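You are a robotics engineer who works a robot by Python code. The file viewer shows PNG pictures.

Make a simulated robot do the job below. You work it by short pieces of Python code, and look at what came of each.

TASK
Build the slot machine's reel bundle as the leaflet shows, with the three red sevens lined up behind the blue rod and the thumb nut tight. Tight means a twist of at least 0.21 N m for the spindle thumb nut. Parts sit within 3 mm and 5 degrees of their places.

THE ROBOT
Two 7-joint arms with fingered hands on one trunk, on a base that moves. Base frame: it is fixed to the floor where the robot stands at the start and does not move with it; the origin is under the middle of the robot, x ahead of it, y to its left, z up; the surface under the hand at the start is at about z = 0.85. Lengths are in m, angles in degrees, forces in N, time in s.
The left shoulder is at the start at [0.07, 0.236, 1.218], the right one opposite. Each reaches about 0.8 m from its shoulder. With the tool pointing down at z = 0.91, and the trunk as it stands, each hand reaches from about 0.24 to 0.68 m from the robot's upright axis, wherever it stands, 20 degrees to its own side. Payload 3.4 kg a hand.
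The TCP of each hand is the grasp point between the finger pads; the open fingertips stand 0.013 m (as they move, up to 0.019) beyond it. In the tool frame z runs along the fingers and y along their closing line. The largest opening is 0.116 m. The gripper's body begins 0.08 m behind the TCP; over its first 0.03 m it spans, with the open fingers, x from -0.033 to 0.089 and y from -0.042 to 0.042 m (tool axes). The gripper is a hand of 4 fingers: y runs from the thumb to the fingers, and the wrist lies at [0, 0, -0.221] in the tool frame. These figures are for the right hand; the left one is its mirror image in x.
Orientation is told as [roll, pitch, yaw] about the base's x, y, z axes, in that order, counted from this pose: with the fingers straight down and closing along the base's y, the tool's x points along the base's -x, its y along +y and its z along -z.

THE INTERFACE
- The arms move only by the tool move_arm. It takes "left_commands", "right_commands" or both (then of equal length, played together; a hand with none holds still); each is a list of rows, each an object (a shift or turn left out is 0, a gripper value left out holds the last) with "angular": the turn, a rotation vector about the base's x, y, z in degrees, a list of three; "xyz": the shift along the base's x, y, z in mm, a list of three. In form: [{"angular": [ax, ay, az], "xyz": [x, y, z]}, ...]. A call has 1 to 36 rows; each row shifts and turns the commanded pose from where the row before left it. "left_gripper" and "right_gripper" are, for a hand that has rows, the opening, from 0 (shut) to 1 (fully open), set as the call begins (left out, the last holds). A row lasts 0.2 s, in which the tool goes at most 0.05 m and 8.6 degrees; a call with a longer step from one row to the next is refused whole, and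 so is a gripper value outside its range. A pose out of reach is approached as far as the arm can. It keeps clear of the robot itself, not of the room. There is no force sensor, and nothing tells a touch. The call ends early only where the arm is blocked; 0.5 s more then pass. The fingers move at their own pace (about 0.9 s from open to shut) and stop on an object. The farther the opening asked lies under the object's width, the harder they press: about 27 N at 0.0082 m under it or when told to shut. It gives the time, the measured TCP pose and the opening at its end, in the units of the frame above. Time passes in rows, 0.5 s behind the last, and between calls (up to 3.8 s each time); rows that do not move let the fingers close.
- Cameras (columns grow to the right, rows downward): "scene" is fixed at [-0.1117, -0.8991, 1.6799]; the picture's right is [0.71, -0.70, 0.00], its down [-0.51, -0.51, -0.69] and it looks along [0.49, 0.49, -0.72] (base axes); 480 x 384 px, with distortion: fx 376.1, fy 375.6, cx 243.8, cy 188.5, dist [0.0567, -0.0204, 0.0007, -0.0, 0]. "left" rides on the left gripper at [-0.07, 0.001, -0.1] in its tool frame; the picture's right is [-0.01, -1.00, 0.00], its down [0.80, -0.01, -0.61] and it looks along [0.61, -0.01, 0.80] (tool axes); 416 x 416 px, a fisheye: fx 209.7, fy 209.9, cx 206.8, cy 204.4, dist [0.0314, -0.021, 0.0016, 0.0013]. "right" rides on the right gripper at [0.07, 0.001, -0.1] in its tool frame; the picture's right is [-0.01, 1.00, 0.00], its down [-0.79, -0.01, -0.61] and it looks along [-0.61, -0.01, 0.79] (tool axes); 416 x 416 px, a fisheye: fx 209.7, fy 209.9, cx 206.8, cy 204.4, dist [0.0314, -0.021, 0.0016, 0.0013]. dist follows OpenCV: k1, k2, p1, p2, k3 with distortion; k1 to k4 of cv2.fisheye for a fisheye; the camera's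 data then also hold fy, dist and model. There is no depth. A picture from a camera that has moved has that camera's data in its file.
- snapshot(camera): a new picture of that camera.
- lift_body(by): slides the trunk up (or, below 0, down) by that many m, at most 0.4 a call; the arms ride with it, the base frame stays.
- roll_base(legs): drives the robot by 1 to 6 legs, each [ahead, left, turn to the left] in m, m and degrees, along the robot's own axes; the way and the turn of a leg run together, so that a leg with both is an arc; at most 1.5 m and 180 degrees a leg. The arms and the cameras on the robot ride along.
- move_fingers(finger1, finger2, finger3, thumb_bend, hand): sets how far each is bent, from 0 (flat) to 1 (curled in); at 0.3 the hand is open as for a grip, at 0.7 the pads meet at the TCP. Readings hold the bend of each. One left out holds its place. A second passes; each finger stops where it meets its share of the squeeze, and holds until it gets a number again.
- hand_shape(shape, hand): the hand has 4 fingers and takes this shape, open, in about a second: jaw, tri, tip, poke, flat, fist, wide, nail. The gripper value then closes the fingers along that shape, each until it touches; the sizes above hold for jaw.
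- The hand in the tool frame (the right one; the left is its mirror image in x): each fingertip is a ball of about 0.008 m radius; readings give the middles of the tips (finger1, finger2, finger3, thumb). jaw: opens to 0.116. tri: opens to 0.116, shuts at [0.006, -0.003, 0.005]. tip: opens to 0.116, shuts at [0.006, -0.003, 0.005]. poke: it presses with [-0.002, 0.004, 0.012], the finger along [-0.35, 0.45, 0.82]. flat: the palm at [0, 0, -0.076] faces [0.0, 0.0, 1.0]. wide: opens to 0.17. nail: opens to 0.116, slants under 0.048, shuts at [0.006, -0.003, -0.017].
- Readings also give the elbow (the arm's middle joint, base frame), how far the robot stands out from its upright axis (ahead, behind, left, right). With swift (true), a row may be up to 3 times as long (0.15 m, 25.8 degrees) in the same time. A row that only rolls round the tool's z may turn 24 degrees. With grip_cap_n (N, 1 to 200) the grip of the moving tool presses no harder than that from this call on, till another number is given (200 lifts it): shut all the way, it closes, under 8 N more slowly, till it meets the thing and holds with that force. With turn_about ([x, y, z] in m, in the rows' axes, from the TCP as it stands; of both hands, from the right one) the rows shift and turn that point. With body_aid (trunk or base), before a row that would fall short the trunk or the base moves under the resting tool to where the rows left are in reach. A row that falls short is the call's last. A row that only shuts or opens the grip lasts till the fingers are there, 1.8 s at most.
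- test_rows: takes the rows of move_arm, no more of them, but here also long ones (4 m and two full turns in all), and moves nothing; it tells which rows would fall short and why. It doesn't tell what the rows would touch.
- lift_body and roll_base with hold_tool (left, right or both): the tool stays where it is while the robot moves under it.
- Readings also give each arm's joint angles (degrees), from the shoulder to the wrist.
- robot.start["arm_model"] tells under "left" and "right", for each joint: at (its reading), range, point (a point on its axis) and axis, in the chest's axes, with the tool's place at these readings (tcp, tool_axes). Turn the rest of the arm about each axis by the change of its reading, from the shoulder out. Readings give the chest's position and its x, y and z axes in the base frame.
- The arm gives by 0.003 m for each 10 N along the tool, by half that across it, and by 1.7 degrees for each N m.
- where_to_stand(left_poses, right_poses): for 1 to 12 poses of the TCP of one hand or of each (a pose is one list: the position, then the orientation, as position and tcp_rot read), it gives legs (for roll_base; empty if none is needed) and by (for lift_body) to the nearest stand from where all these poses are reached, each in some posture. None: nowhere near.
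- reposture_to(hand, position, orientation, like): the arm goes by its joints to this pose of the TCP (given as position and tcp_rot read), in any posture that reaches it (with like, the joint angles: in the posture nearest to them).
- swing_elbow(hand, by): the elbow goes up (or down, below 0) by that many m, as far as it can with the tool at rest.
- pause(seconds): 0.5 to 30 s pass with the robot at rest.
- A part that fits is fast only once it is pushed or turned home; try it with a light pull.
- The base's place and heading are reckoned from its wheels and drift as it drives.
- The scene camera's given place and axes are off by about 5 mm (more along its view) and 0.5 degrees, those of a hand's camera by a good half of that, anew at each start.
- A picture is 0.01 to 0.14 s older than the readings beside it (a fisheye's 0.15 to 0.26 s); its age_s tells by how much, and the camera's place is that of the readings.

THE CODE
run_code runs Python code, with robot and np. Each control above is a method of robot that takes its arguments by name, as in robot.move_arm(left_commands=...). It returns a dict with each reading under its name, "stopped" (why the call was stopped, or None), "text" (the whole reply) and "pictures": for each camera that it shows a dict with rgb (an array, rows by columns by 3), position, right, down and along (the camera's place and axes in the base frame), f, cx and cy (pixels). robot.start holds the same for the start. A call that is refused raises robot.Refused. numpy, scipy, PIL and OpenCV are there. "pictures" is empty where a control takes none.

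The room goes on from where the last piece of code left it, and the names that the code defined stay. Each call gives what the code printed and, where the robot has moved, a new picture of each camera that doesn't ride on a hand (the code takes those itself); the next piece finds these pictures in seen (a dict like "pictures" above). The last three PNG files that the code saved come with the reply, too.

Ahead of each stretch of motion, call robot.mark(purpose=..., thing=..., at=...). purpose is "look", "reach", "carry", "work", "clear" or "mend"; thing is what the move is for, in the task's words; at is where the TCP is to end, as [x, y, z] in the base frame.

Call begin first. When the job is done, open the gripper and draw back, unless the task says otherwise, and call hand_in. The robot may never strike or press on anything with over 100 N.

Request:
begin()

```text
The code runs in /workdir/runs/start0.
clock: 0.0
left_position: [0.4379, -0.0278, 1.2083]
left_tcp_rot: [0.1, 0.0, 0.0]
left_opening: 0.1159
left_shape: jaw
left_bend: [0.3, 0.3, 0.3, 0.3]
left_fingertips: [[-0.0189, 0.0661, 0.0046], [0.0192, 0.066, 0.0043], [0.019, -0.0658, 0.0044], [-0.0189, -0.0652, 0.0041]]
left_joint angles: [111.3, 5.9, -77.8, 73.4, -72.9, 109.0, -17.3]
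left_elbow: [0.3246, 0.237, 1.323]
right_position: [0.3738, -0.402, 1.2022]
right_tcp_rot: [0.0, 0.1, 0.1]
right_opening: 0.1158
right_shape: jaw
right_bend: [0.3, 0.3, 0.3, 0.3]
right_fingertips: [[0.019, 0.0655, 0.0047], [-0.0184, 0.0652, 0.0049], [-0.0189, -0.0655, 0.0053], [0.0194, -0.0663, 0.0053]]
right_joint angles: [2.4, 112.6, 20.6, 104.0, 118.5, -105.1, -68.5]
right_elbow: [0.0931, -0.4839, 1.3335]
trunk travel left (down, up): [-0.725, 0.215]
robot x, y, heading: [-0.0023, 0.0019, -0.3]
stands out: [0.533, 0.263, 0.302, 0.558]
chest position: [0.0026, -0.0025, 1.2203]
chest axes: [[1.0, 0.0, -0.0023], [0.0, 1.0, 0.0016], [0.0023, -0.0016, 1.0]]
at 0 s; pictures: scene
```

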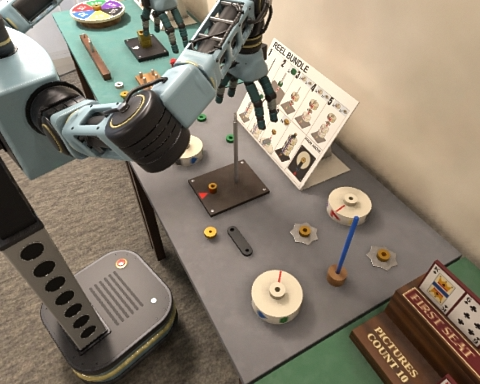

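```python
from PIL import Image
import cv2, json
print(robot.start.keys())
print(robot.start.get('text'))
print({k:v for k,v in robot.start.items() if k not in('pictures','text')})
P={}
for c in ['scene','left','right']:
    r=robot.snapshot(camera=c)
    p=r['pictures'][c]; P[c]=p
    print(c,{k:v for k,v in p.items() if k!='rgb'})
    im=Image.fromarray(p['rgb']); im=im.resize((im.width*3,im.height*3),Image.LANCZOS); im.save(f'{c}0.png')
```

```text
dict_keys(['stopped', 'text', 'clock', 'left_position', 'left_tcp_rot', 'left_opening', 'left_shape', 'left_bend', 'left_fingertips', 'left_joint angles', 'left_elbow', 'right_position', 'right_tcp_rot', 'right_opening', 'right_shape', 'right_bend', 'right_fingertips', 'right_joint angles', 'right_elbow', 'trunk travel left (down, up)', 'robot x, y, heading', 'stands out', 'chest position', 'chest axes', 'pictures', 'arm_model'])
clock: 0.0
left_position: [0.4379, -0.0278, 1.2083]
left_tcp_rot: [0.1, 0.0, 0.0]
left_opening: 0.1159
left_shape: jaw
left_bend: [0.3, 0.3, 0.3, 0.3]
left_fingertips: [[-0.0189, 0.0661, 0.0046], [0.0192, 0.066, 0.0043], [0.019, -0.0658, 0.0044], [-0.0189, -0.0652, 0.0041]]
left_joint angles: [111.3, 5.9, -77.8, 73.4, -72.9, 109.0, -17.3]
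left_elbow: [0.3246, 0.237, 1.323]
right_position: [0.3738, -0.402, 1.2022]
right_tcp_rot: [0.0, 0.1, 0.1]
right_opening: 0.1158
right_shape: jaw
right_bend: [0.3, 0.3, 0.3, 0.3]
right_fingertips: [[0.019, 0.0655, 0.0047], [-0.0184, 0.0652, 0.0049], [-0.0189, -0.0655, 0.0053], [0.0194, -0.0663, 0.0053]]
right_joint angles: [2.4, 112.6, 20.6, 104.0, 118.5, -105.1, -68.5]
right_elbow: [0.0931, -0.4839, 1.3335]
trunk travel left (down, up): [-0.725, 0.215]
robot x, y, heading: [-0.0023, 0.0019, -0.3]
stands out: [0.533, 0.263, 0.302, 0.558]
chest position: [0.0026, -0.0025, 1.2203]
chest axes: [[1.0, 0.0, -0.0023], [0.0, 1.0, 0.0016], [0.0023, -0.0016, 1.0]]
{'stopped': None, 'clock': 0.0, 'left_position': [0.4379, -0.0278, 1.2083], 'left_tcp_rot': [0.1, 0.0, 0.0], 'left_opening': 0.1159, 'left_shape': 'jaw', 'left_bend': [0.3, 0.3, 0.3, 0.3], 'left_fingertips': [[-0.0189, 0.0661, 0.0046], [0.0192, 0.066, 0.0043], [0.019, -0.0658, 0.0044], [-0.0189, -0.0652, 0.0041]], 'left_joint angles': [111.3, 5.9, -77.8, 73.4, -72.9, 109.0, -17.3], 'left_elbow': [0.3246, 0.237, 1.323], 'right_position': [0.3738, -0.402, 1.2022], 'right_tcp_rot': [0.0, 0.1, 0.1], 'right_opening': 0.1158, 'right_shape': 'jaw', 'right_bend': [0.3, 0.3, 0.3, 0.3], 'right_fingertips': [[0.019, 0.0655, 0.0047], [-0.0184, 0.0652, 0.0049], [-0.0189, -0.0655, 0.0053], [0.0194, -0.0663, 0.0053]], 'right_joint angles': [2.4, 112.6, 20.6, 104.0, 118.5, -105.1, -68.5], 'right_elbow': [0.0931, -0.4839, 1.3335], 'trunk travel left (down, up)': [-0.725, 0.215], 'robot x, y, heading': [-0.0023, 0.0019, -0.3], 'stands out': [0.533, 0.263, 0.302, 0.558], 'chest position': [0.0026, -0.0025, 1.2203], 'chest axes': [[1.0, 0.0, -0.0023], [0.0, 1.0, 0.0016], [0.0023, -0.0016, 1.0]], 'arm_model': {'left': {'at': [111.34, 5.86,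 -77.78, 73.4, -72.91, 109.01, -17.26], 'range': [[-66.0, 170.0], [-23.0, 147.0], [-147.0, 147.0], [2.0, 144.0], [-164.0, 164.0], [-115.0, 115.0], [-172.0, 172.0]], 'point': [[0.0671, 0.1711, 0.0], [0.0671, 0.238, -0.0001], [0.1431, 0.2465, 0.0297], [0.3208, 0.2383, 0.1062], [0.3732, 0.1614, 0.1462], [0.4308, -0.0247, 0.2142], [0.4311, -0.0248, 0.1592]], 'axis': [[0.0, -1.0, 0.0016], [-0.3661, 0.0015, 0.9306], [-0.9257, -0.1028, -0.364], [0.3779, -0.212, -0.9013], [-0.2792, 0.902, -0.3293], [0.9548, 0.2972, 0.0044], [-0.0053, 0.0022, 1.0]], 'slides': [False, False, False, False, False, False, False], 'tcp': [0.432, -0.0252, -0.0072], 'tool_axes': [[-1.0, -0.0004, -0.0053], [-0.0004, 1.0, -0.0022], [0.0053, -0.0022, -1.0]]}, 'right': {'at': [2.42, 112.64, 20.64, 104.03, 118.48, -105.06, -68.48], 'range': [[-66.0, 170.0], [-23.0, 147.0], [-147.0, 147.0], [2.0, 144.0], [-164.0, 164.0], [-115.0, 115.0], [-172.0, 172.0]], 'point': [[0.0671, -0.1673, 0.0005], [0.0671, -0.2342, 0.0006], [0.0657, -0.3098, 0.0323], [0.0888, -0.4825, 0.1167], [0.1819, -0.4727, 0.1554], [0.367, -0.3992, 0.2095], [0.3672, -0.3994, 0.1545]], 'axis': [[0.0, -1.0, 0.0016], [-0.999, -0.0001, -0.0446], [-0.0172, -0.9223, 0.386], [-0.3907, 0.3616, 0.8465], [0.8971, 0.3558, 0.2621], [0.3678, -0.9299, 0.0036], [0.0035, -0.0025, -1.0]], 'slides': [False, False, False, False, False, False, False], 'tcp': [0.3678, -0.3998, -0.0119], 'tool_axes': [[-1.0, -0.001, -0.0035], [-0.001, 1.0, -0.0025], [0.0035, -0.0025, -1.0]]}}}
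scene {'position': array([-0.1117, -0.8991,  1.6799]), 'right': array([ 0.7104, -0.7038,  0.    ]), 'down': array([-0.5092, -0.5141, -0.6902]), 'along': array([ 0.4858,  0.4904, -0.7236]), 'f': 376.1, 'cx': 243.8, 'cy': 188.5, 'fy': 375.6, 'dist': array([ 0.0567, -0.0204,  0.0007, -0.    ,  0.    ]), 'model': 'radial', 'age_s': 0.096}
left {'position': array([ 0.5064, -0.0271,  1.3077]), 'right': array([ 0.0096, -1.    , -0.0018]), 'down': array([-0.7947, -0.0087,  0.6069]), 'along': array([-0.6068, -0.0043, -0.7948]), 'f': 209.7, 'cx': 206.8, 'cy': 204.4, 'fy': 209.9, 'dist': array([ 0.0314, -0.021 ,  0.0016,  0.0013]), 'model': 'fisheye', 'age_s': 0.225}
right {'position': array([ 0.3038, -0.403 ,  1.3016]), 'right': array([8.e-03, 1.e+00, 2.e-04]), 'down': array([ 0.795 , -0.0064,  0.6066]), 'along': array([ 0.6066, -0.0046, -0.795 ]), 'f': 209.7, 'cx': 206.8, 'cy': 204.4, 'fy': 209.9, 'dist': array([ 0.0314, -0.021 ,  0.0016,  0.0013]), 'model': 'fisheye', 'age_s': 0.237}
at 0 s; pictures: scene0.png, left0.png, right0.png
```

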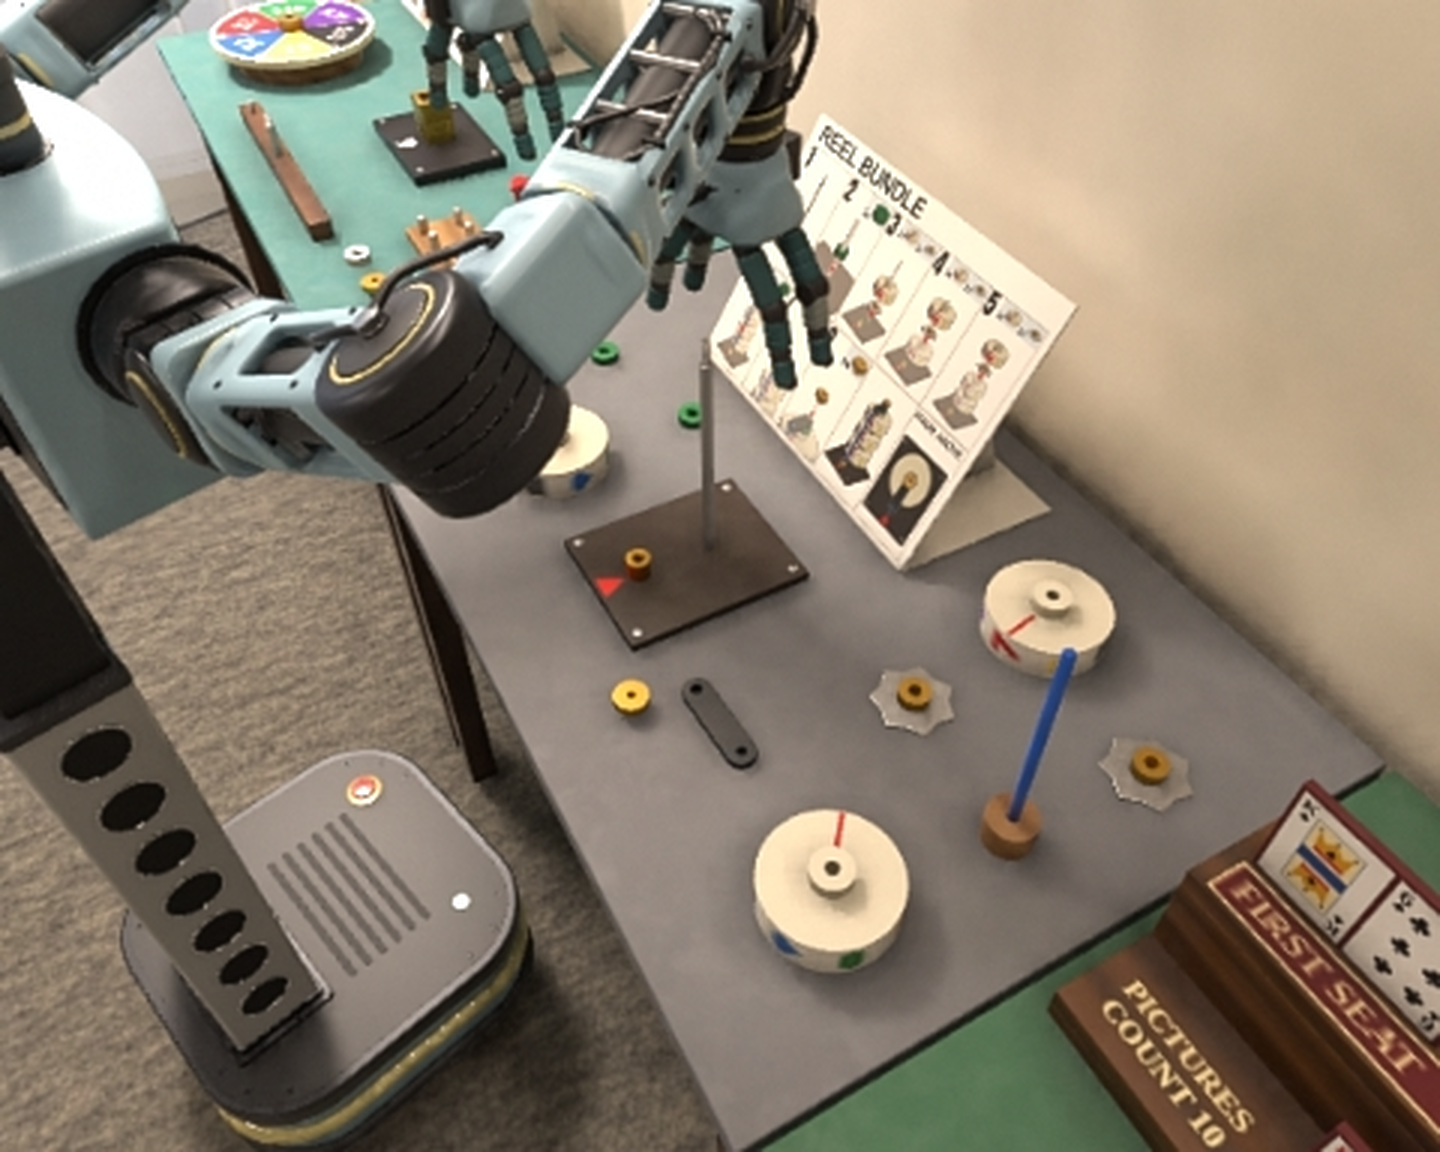

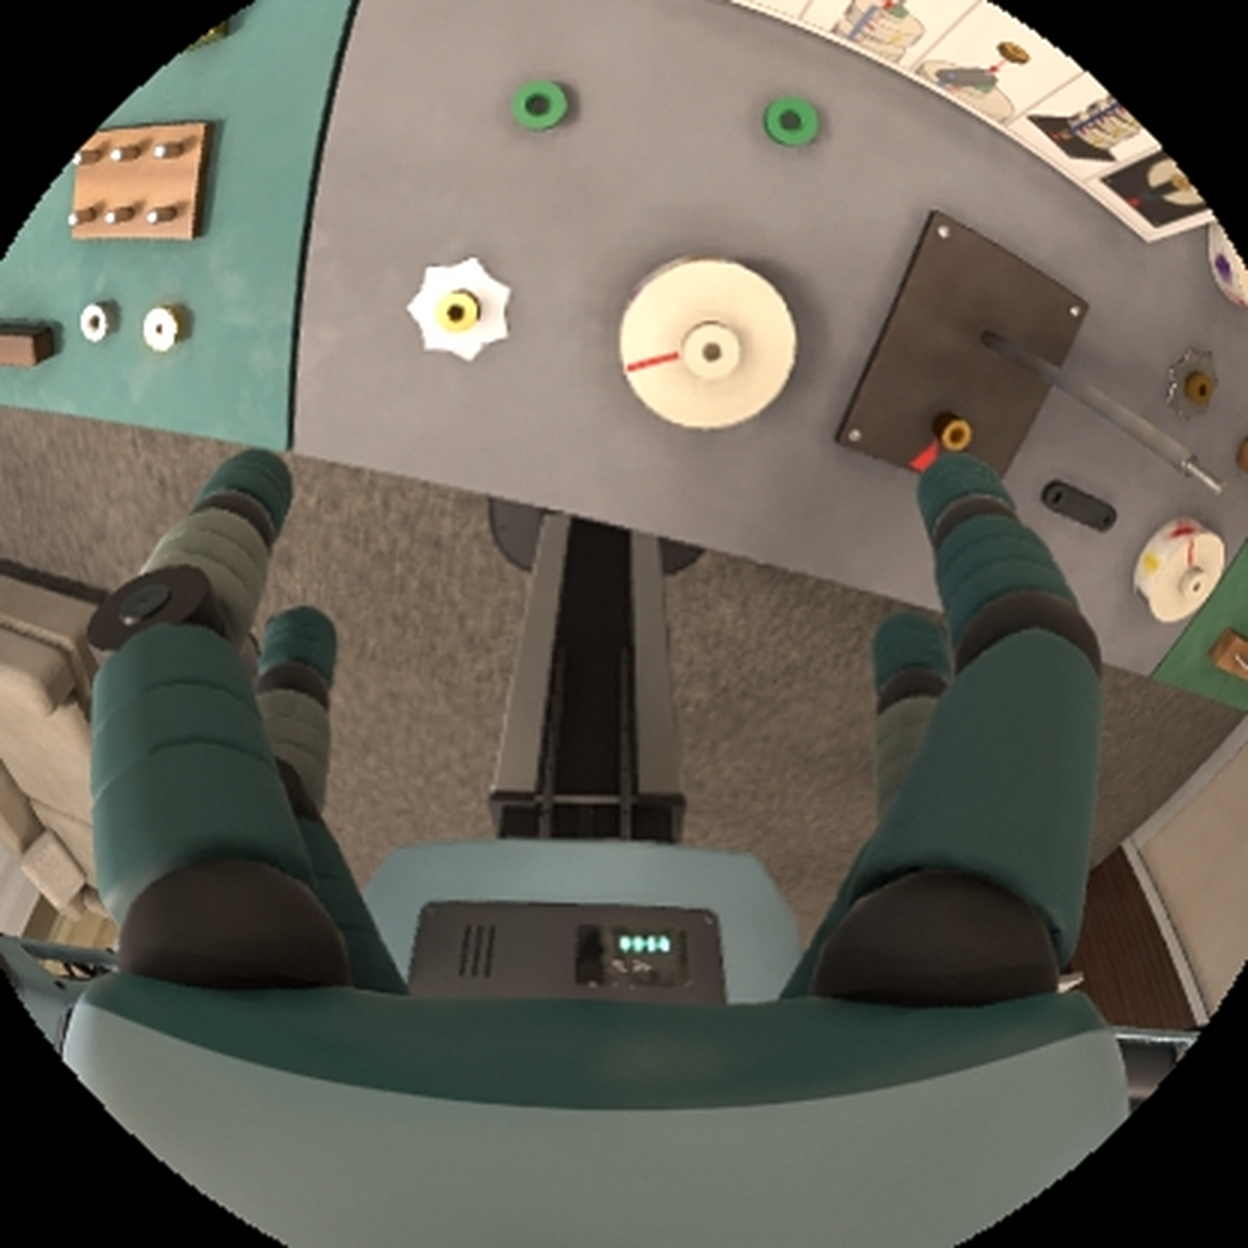

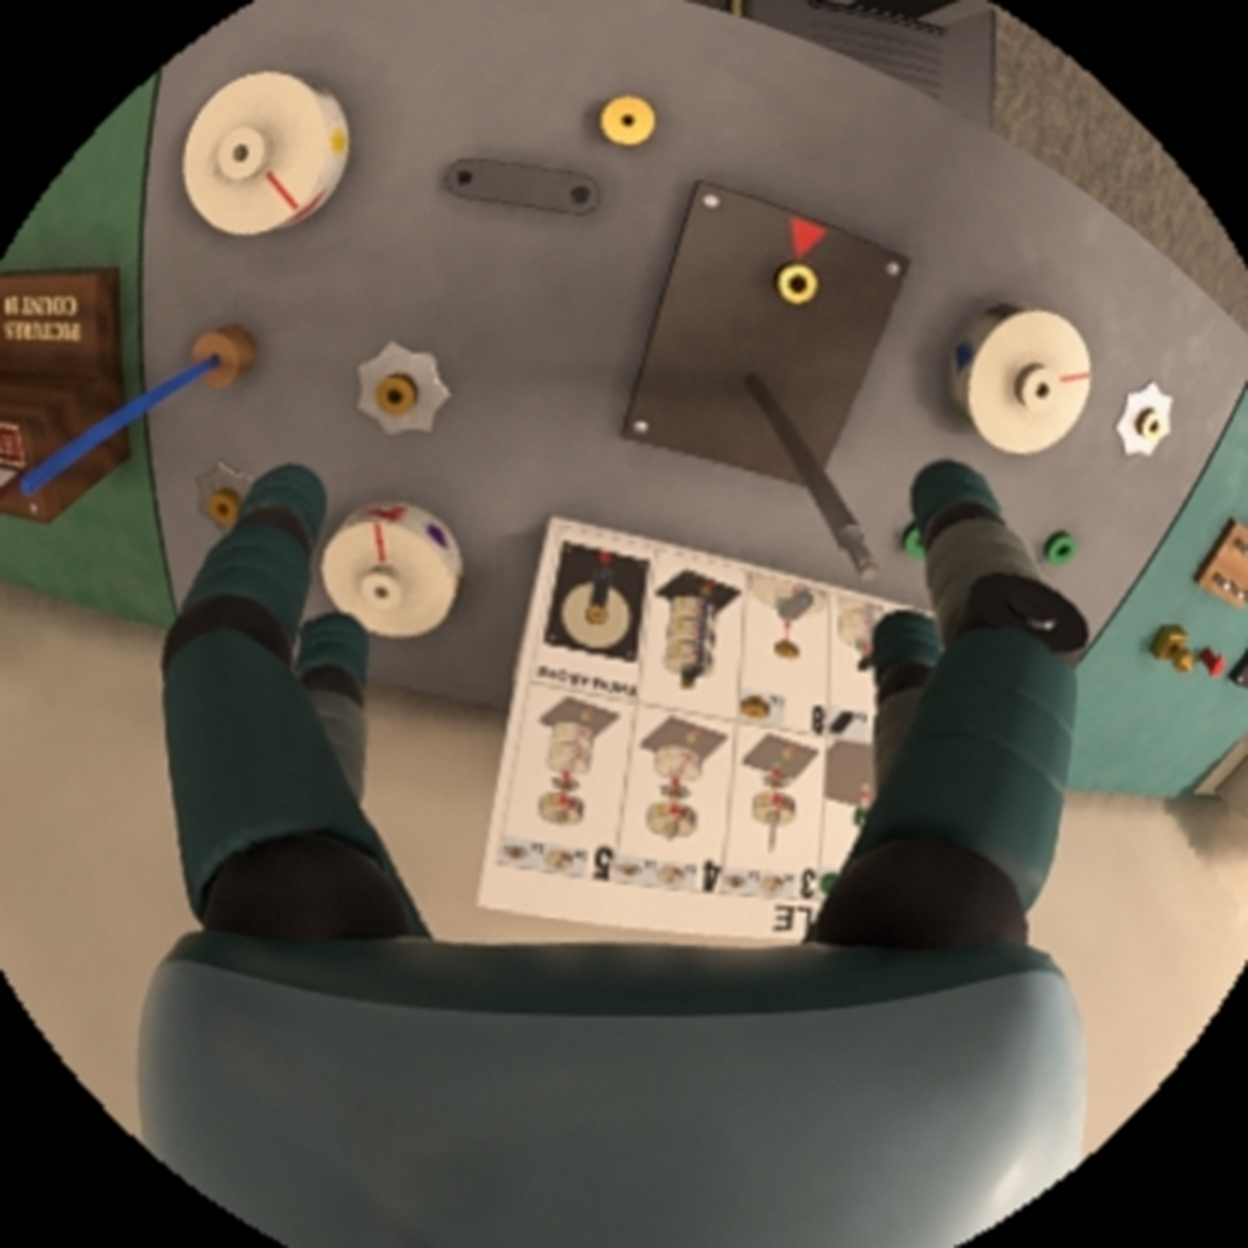

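```python
from scipy.spatial.transform import Rotation as Rot
from scipy.optimize import least_squares
def cam_R(p): return np.array([p['right'],p['down'],p['along']])  # base->cam
def cam_K(p): return np.array([[p['f'],0,p['cx']],[0,p['fy'],p['cy']],[0,0,1.]])
def proj(p,X):
    X=np.atleast_2d(np.asarray(X,float)); c=(X-p['position'])@cam_R(p).T
    if p['model']=='fisheye':
        r=np.hypot(c[:,0],c[:,1]); th=np.arctan2(r,c[:,2]); k=p['dist']
        td=th*(1+k[0]*th**2+k[1]*th**4+k[2]*th**6+k[3]*th**8)
        s=td/np.maximum(r,1e-12)
        return np.stack([p['f']*c[:,0]*s+p['cx'],p['fy']*c[:,1]*s+p['cy']],1)
    x=c[:,0]/c[:,2];y=c[:,1]/c[:,2];k1,k2,p1,p2,k3=p['dist'];r2=x*x+y*y
    d=1+k1*r2+k2*r2**2+k3*r2**3
    xd=x*d+2*p1*x*y+p2*(r2+2*x*x); yd=y*d+p1*(r2+2*y*y)+2*p2*x*y
    return np.stack([p['f']*xd+p['cx'],p['fy']*yd+p['cy']],1)
def ray(p,uv):
    u,v=uv
    xd=(u-p['cx'])/p['f']; yd=(v-p['cy'])/p['fy']
    if p['model']=='fisheye':
        td=np.hypot(xd,yd); th=td; k=p['dist']
        for _ in range(20):
            th=th-(th*(1+k[0]*th**2+k[1]*th**4+k[2]*th**6+k[3]*th**8)-td)/(1+3*k[0]*th**2+5*k[1]*th**4+7*k[2]*th**6+9*k[3]*th**8)
        c=np.array([np.sin(th)*xd/max(td,1e-12),np.sin(th)*yd/max(td,1e-12),np.cos(th)])
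    else:
        n=cv2.undistortPoints(np.array([[[u,v]]],float),cam_K(p),np.array(p['dist'],float))[0,0]
        c=np.array([n[0],n[1],1.]); c/=np.linalg.norm(c)
    d=np.linalg.solve(cam_R(p),c); return d/np.linalg.norm(d)
def hit(p,uv,z):
    d=ray(p,uv); t=(z-p['position'][2])/d[2]; return p['position']+t*d
def tri(obs):
    A=np.zeros((3,3));b=np.zeros(3)
    for p,uv in obs:
        d=ray(p,uv);M=np.eye(3)-np.outer(d,d);A+=M;b+=M@p['position']
    X=np.linalg.solve(A,b)
    return X,[np.round(proj(p,X)[0]-np.array(uv),2) for p,uv in obs]
def plane_view(p,O,U,V,w,h,res):
    # image of the plane O+u*U+v*V, u in[0,w], v in[0,h]
    us=np.arange(0,w,res);vs=np.arange(0,h,res)
    uu,vv=np.meshgrid(us,vs)
    X=np.asarray(O)+uu[...,None]*np.asarray(U)+vv[...,None]*np.asarray(V)
    m=proj(p,X.reshape(-1,3)).reshape(uu.shape+(2,)).astype(np.float32)
    return cv2.remap(p['rgb'],m[...,0],m[...,1],cv2.INTER_CUBIC)
def crop(p,u0,v0,u1,v1,s,name=None,grid=True):
    from PIL import ImageDraw
    im=Image.fromarray(p['rgb']).crop((u0,v0,u1,v1)).resize(((u1-u0)*s,(v1-v0)*s),Image.BICUBIC)
    if grid:
        d=ImageDraw.Draw(im)
        st=10
        for u in range((u0//st+1)*st,u1,st):
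            x=(u-u0+.5)*s; d.line([x,0,x,8],fill=(255,255,0)); d.text((x+2,8),str(u),fill=(255,255,0))
        for v in range((v0//st+1)*st,v1,st):
            y=(v-v0+.5)*s; d.line([0,y,8,y],fill=(255,255,0)); d.text((10,y-5),str(v),fill=(255,255,0))
    if name: im.save(name)
    return im
P0=dict(P)
crop(P0['scene'],230,30,370,200,8,'a.png')
crop(P0['right'],150,165,320,320,8,None,False).rotate(180).save('b.png')
crop(P0['left'],240,0,416,90,8,'c.png')
```

```text
at 0 s; pictures: a.png, b.png, c.png
```

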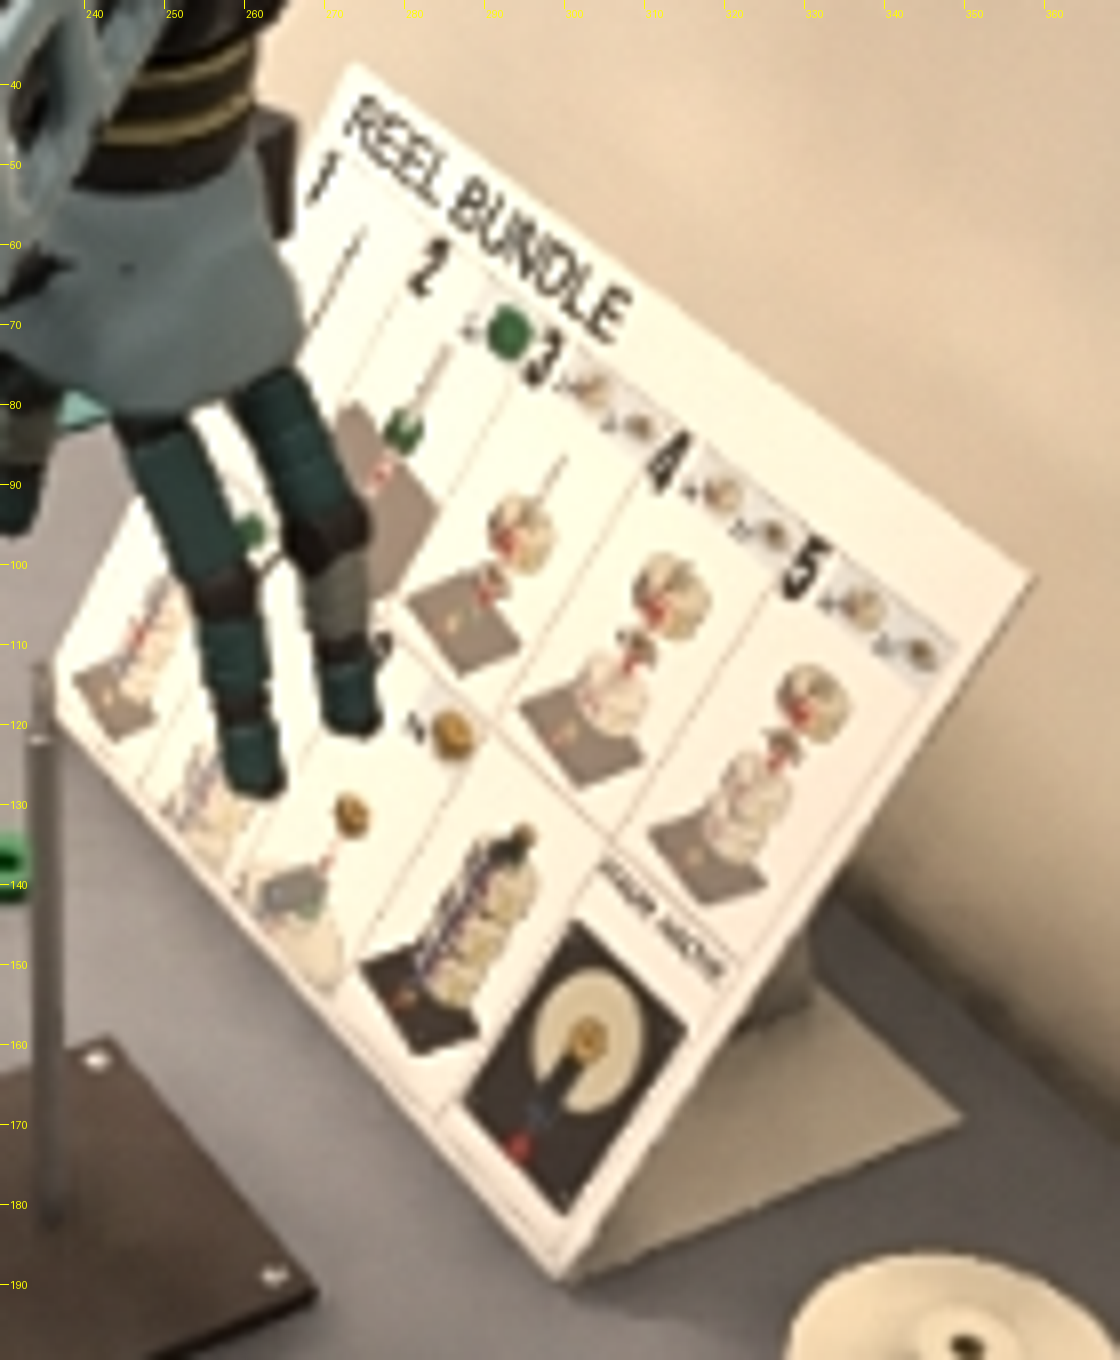

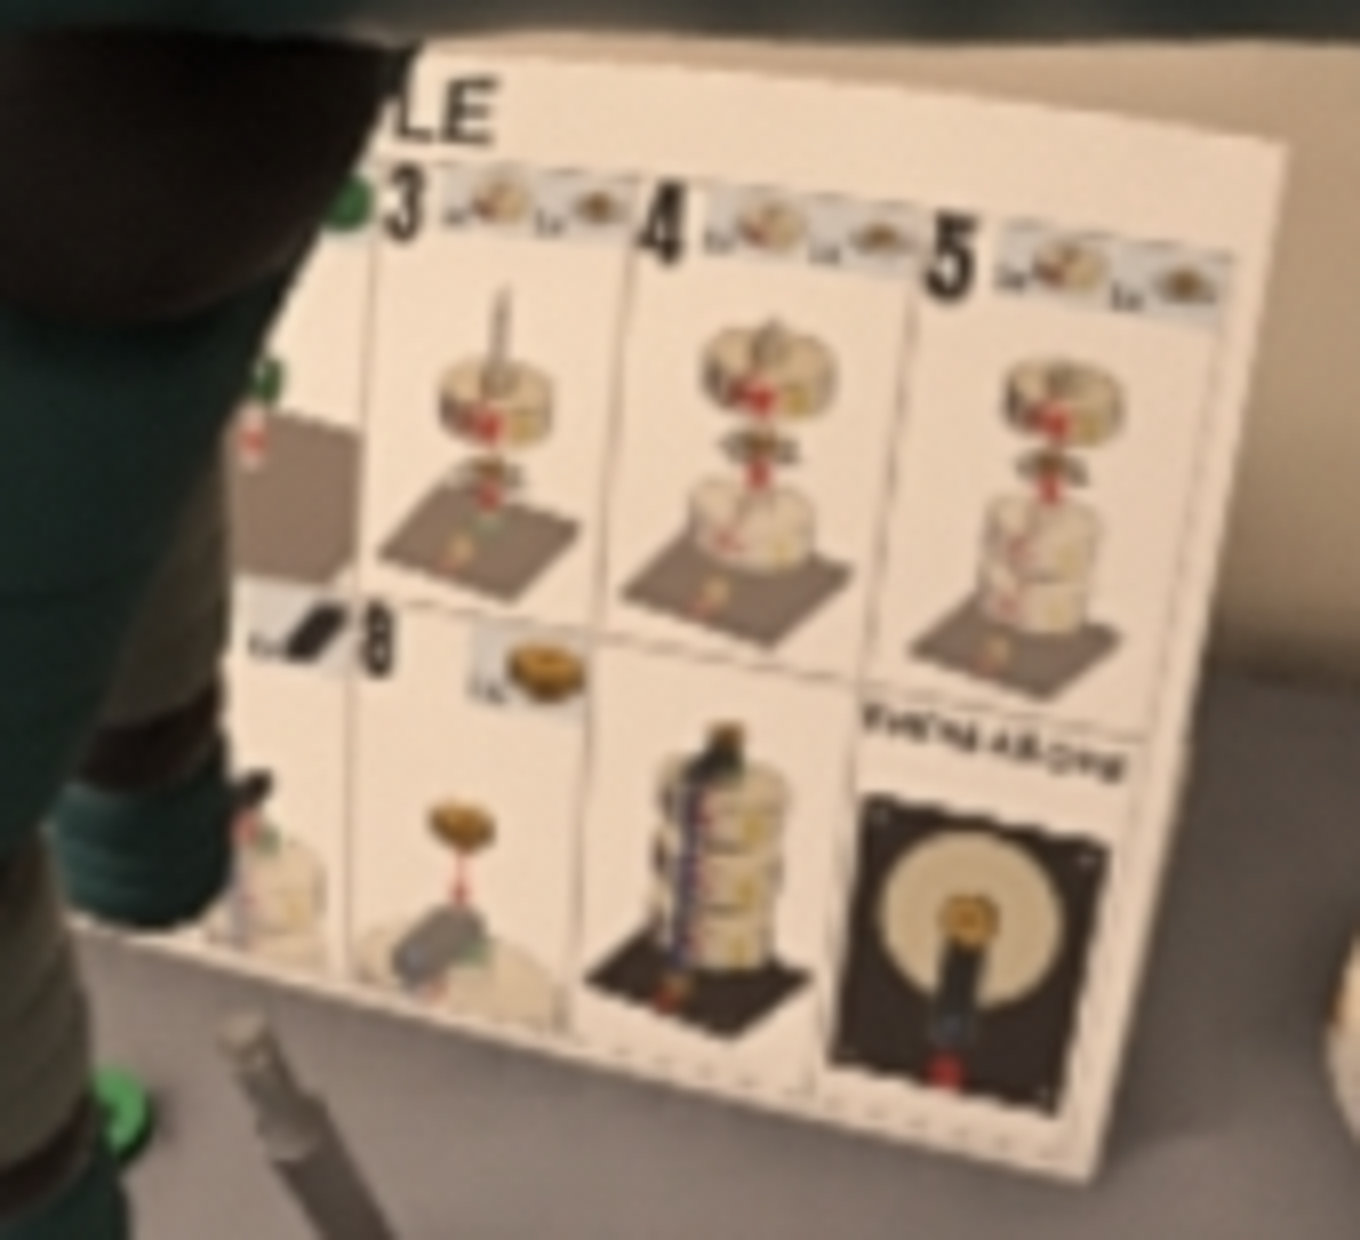

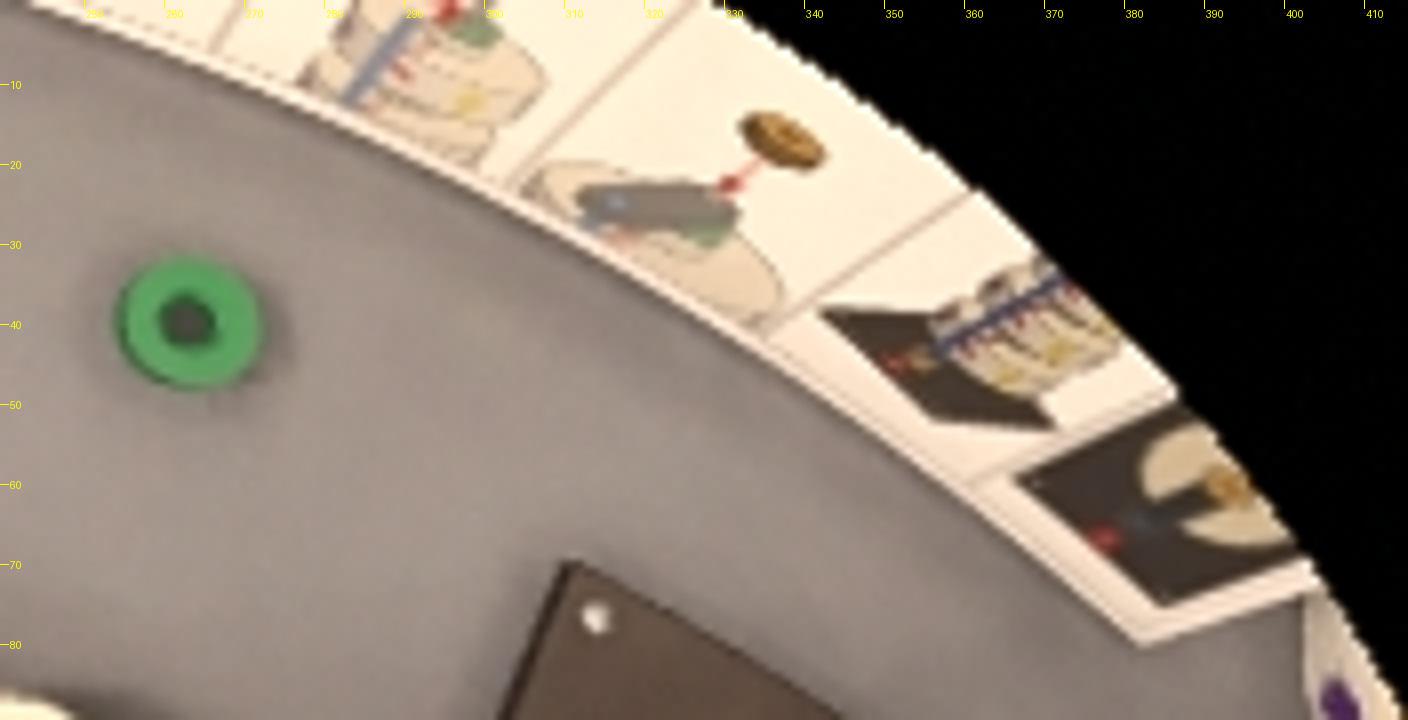

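```python
crop(P0['right'],40,10,230,220,6,'a.png')
crop(P0['right'],200,40,400,210,6,'b.png')
crop(P0['scene'],170,100,410,335,5,'c.png')
```

```text
at 0 s; pictures: a.png, b.png, c.png
```

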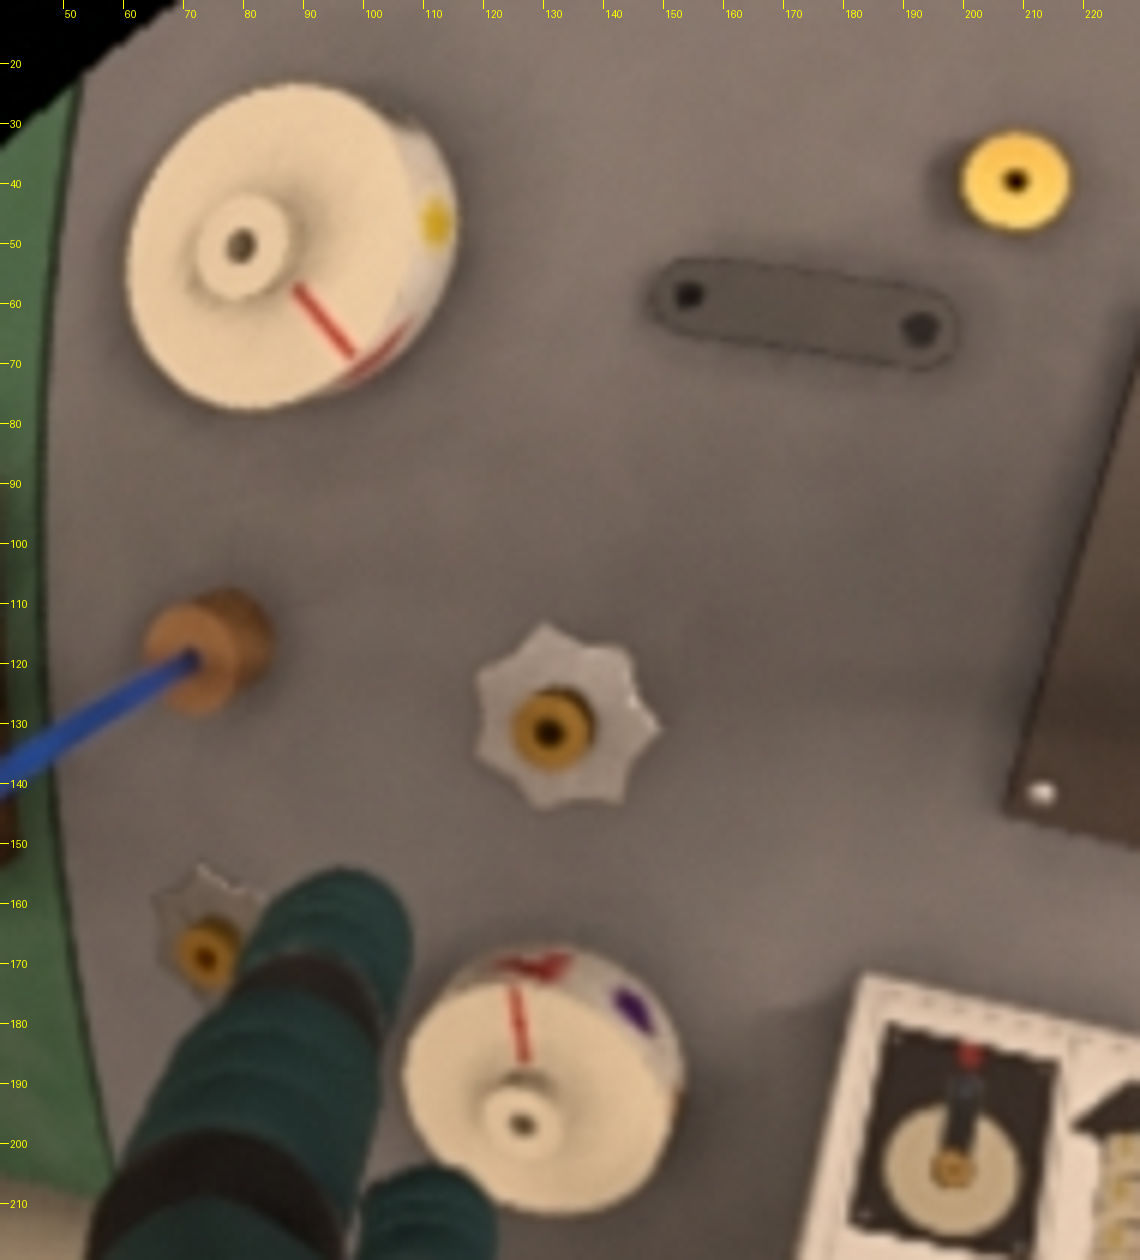

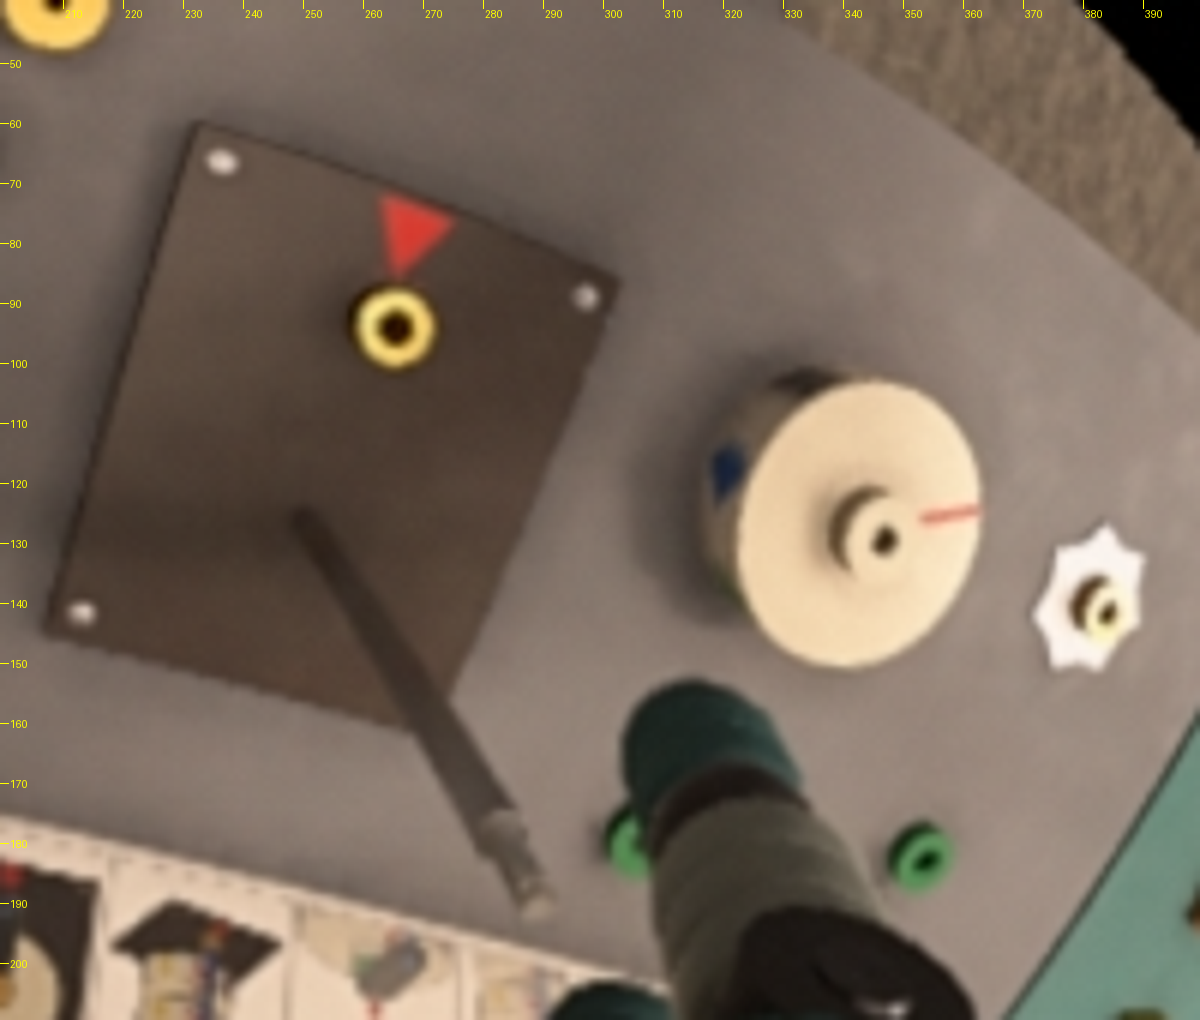

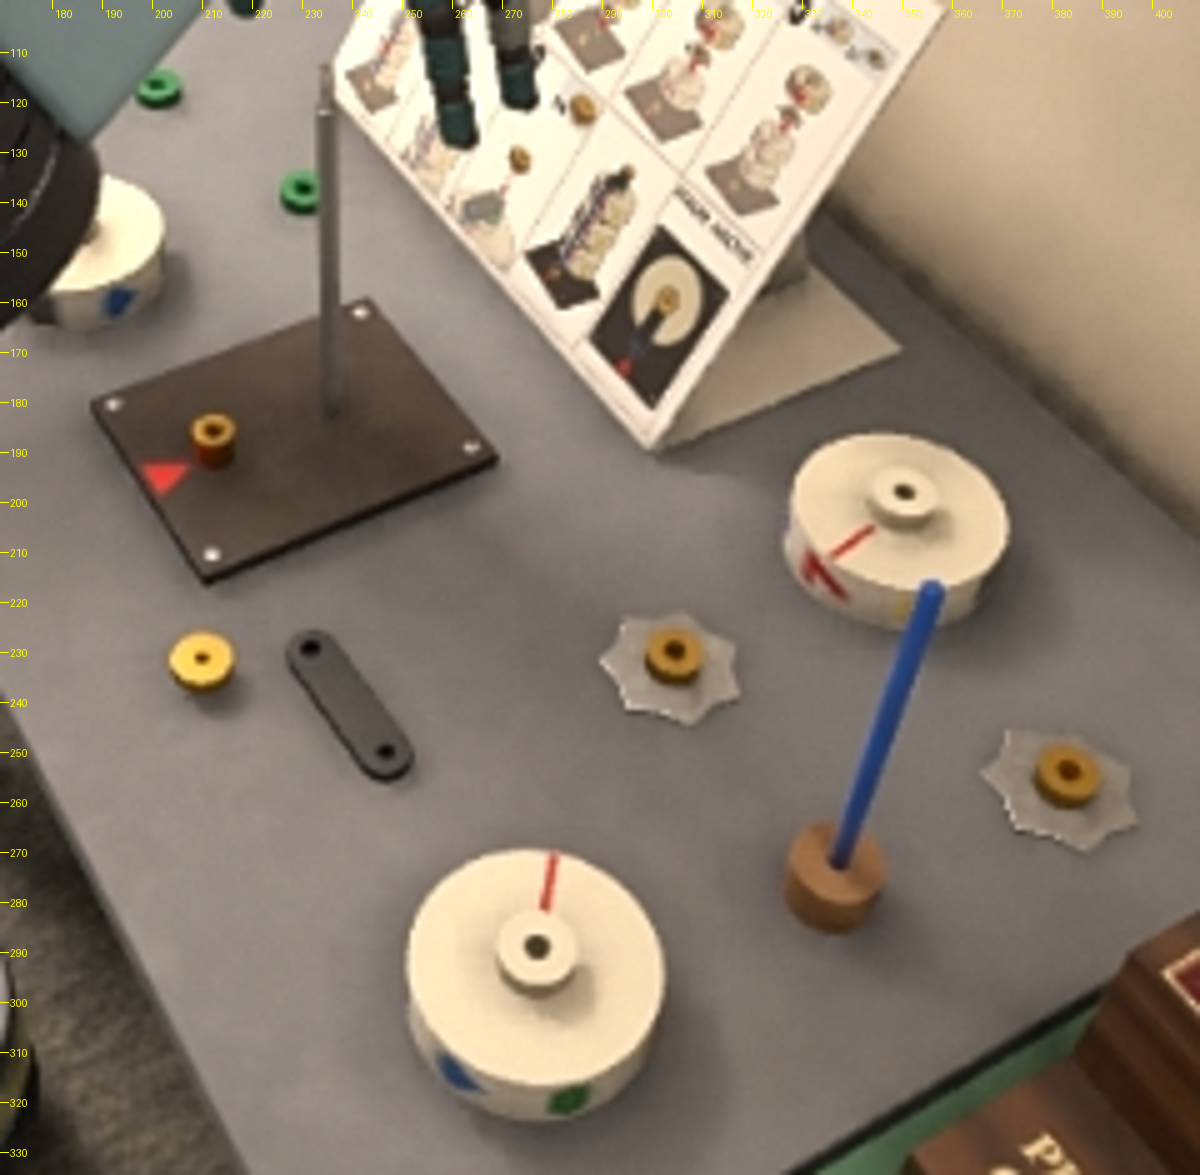

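```python
crop(P0['left'],120,10,290,160,8,'a.png')
crop(P0['left'],266,55,416,215,8,'b.png')
crop(P0['scene'],170,100,290,250,9,'c.png')
```

```text
at 0 s; pictures: a.png, b.png, c.png
```

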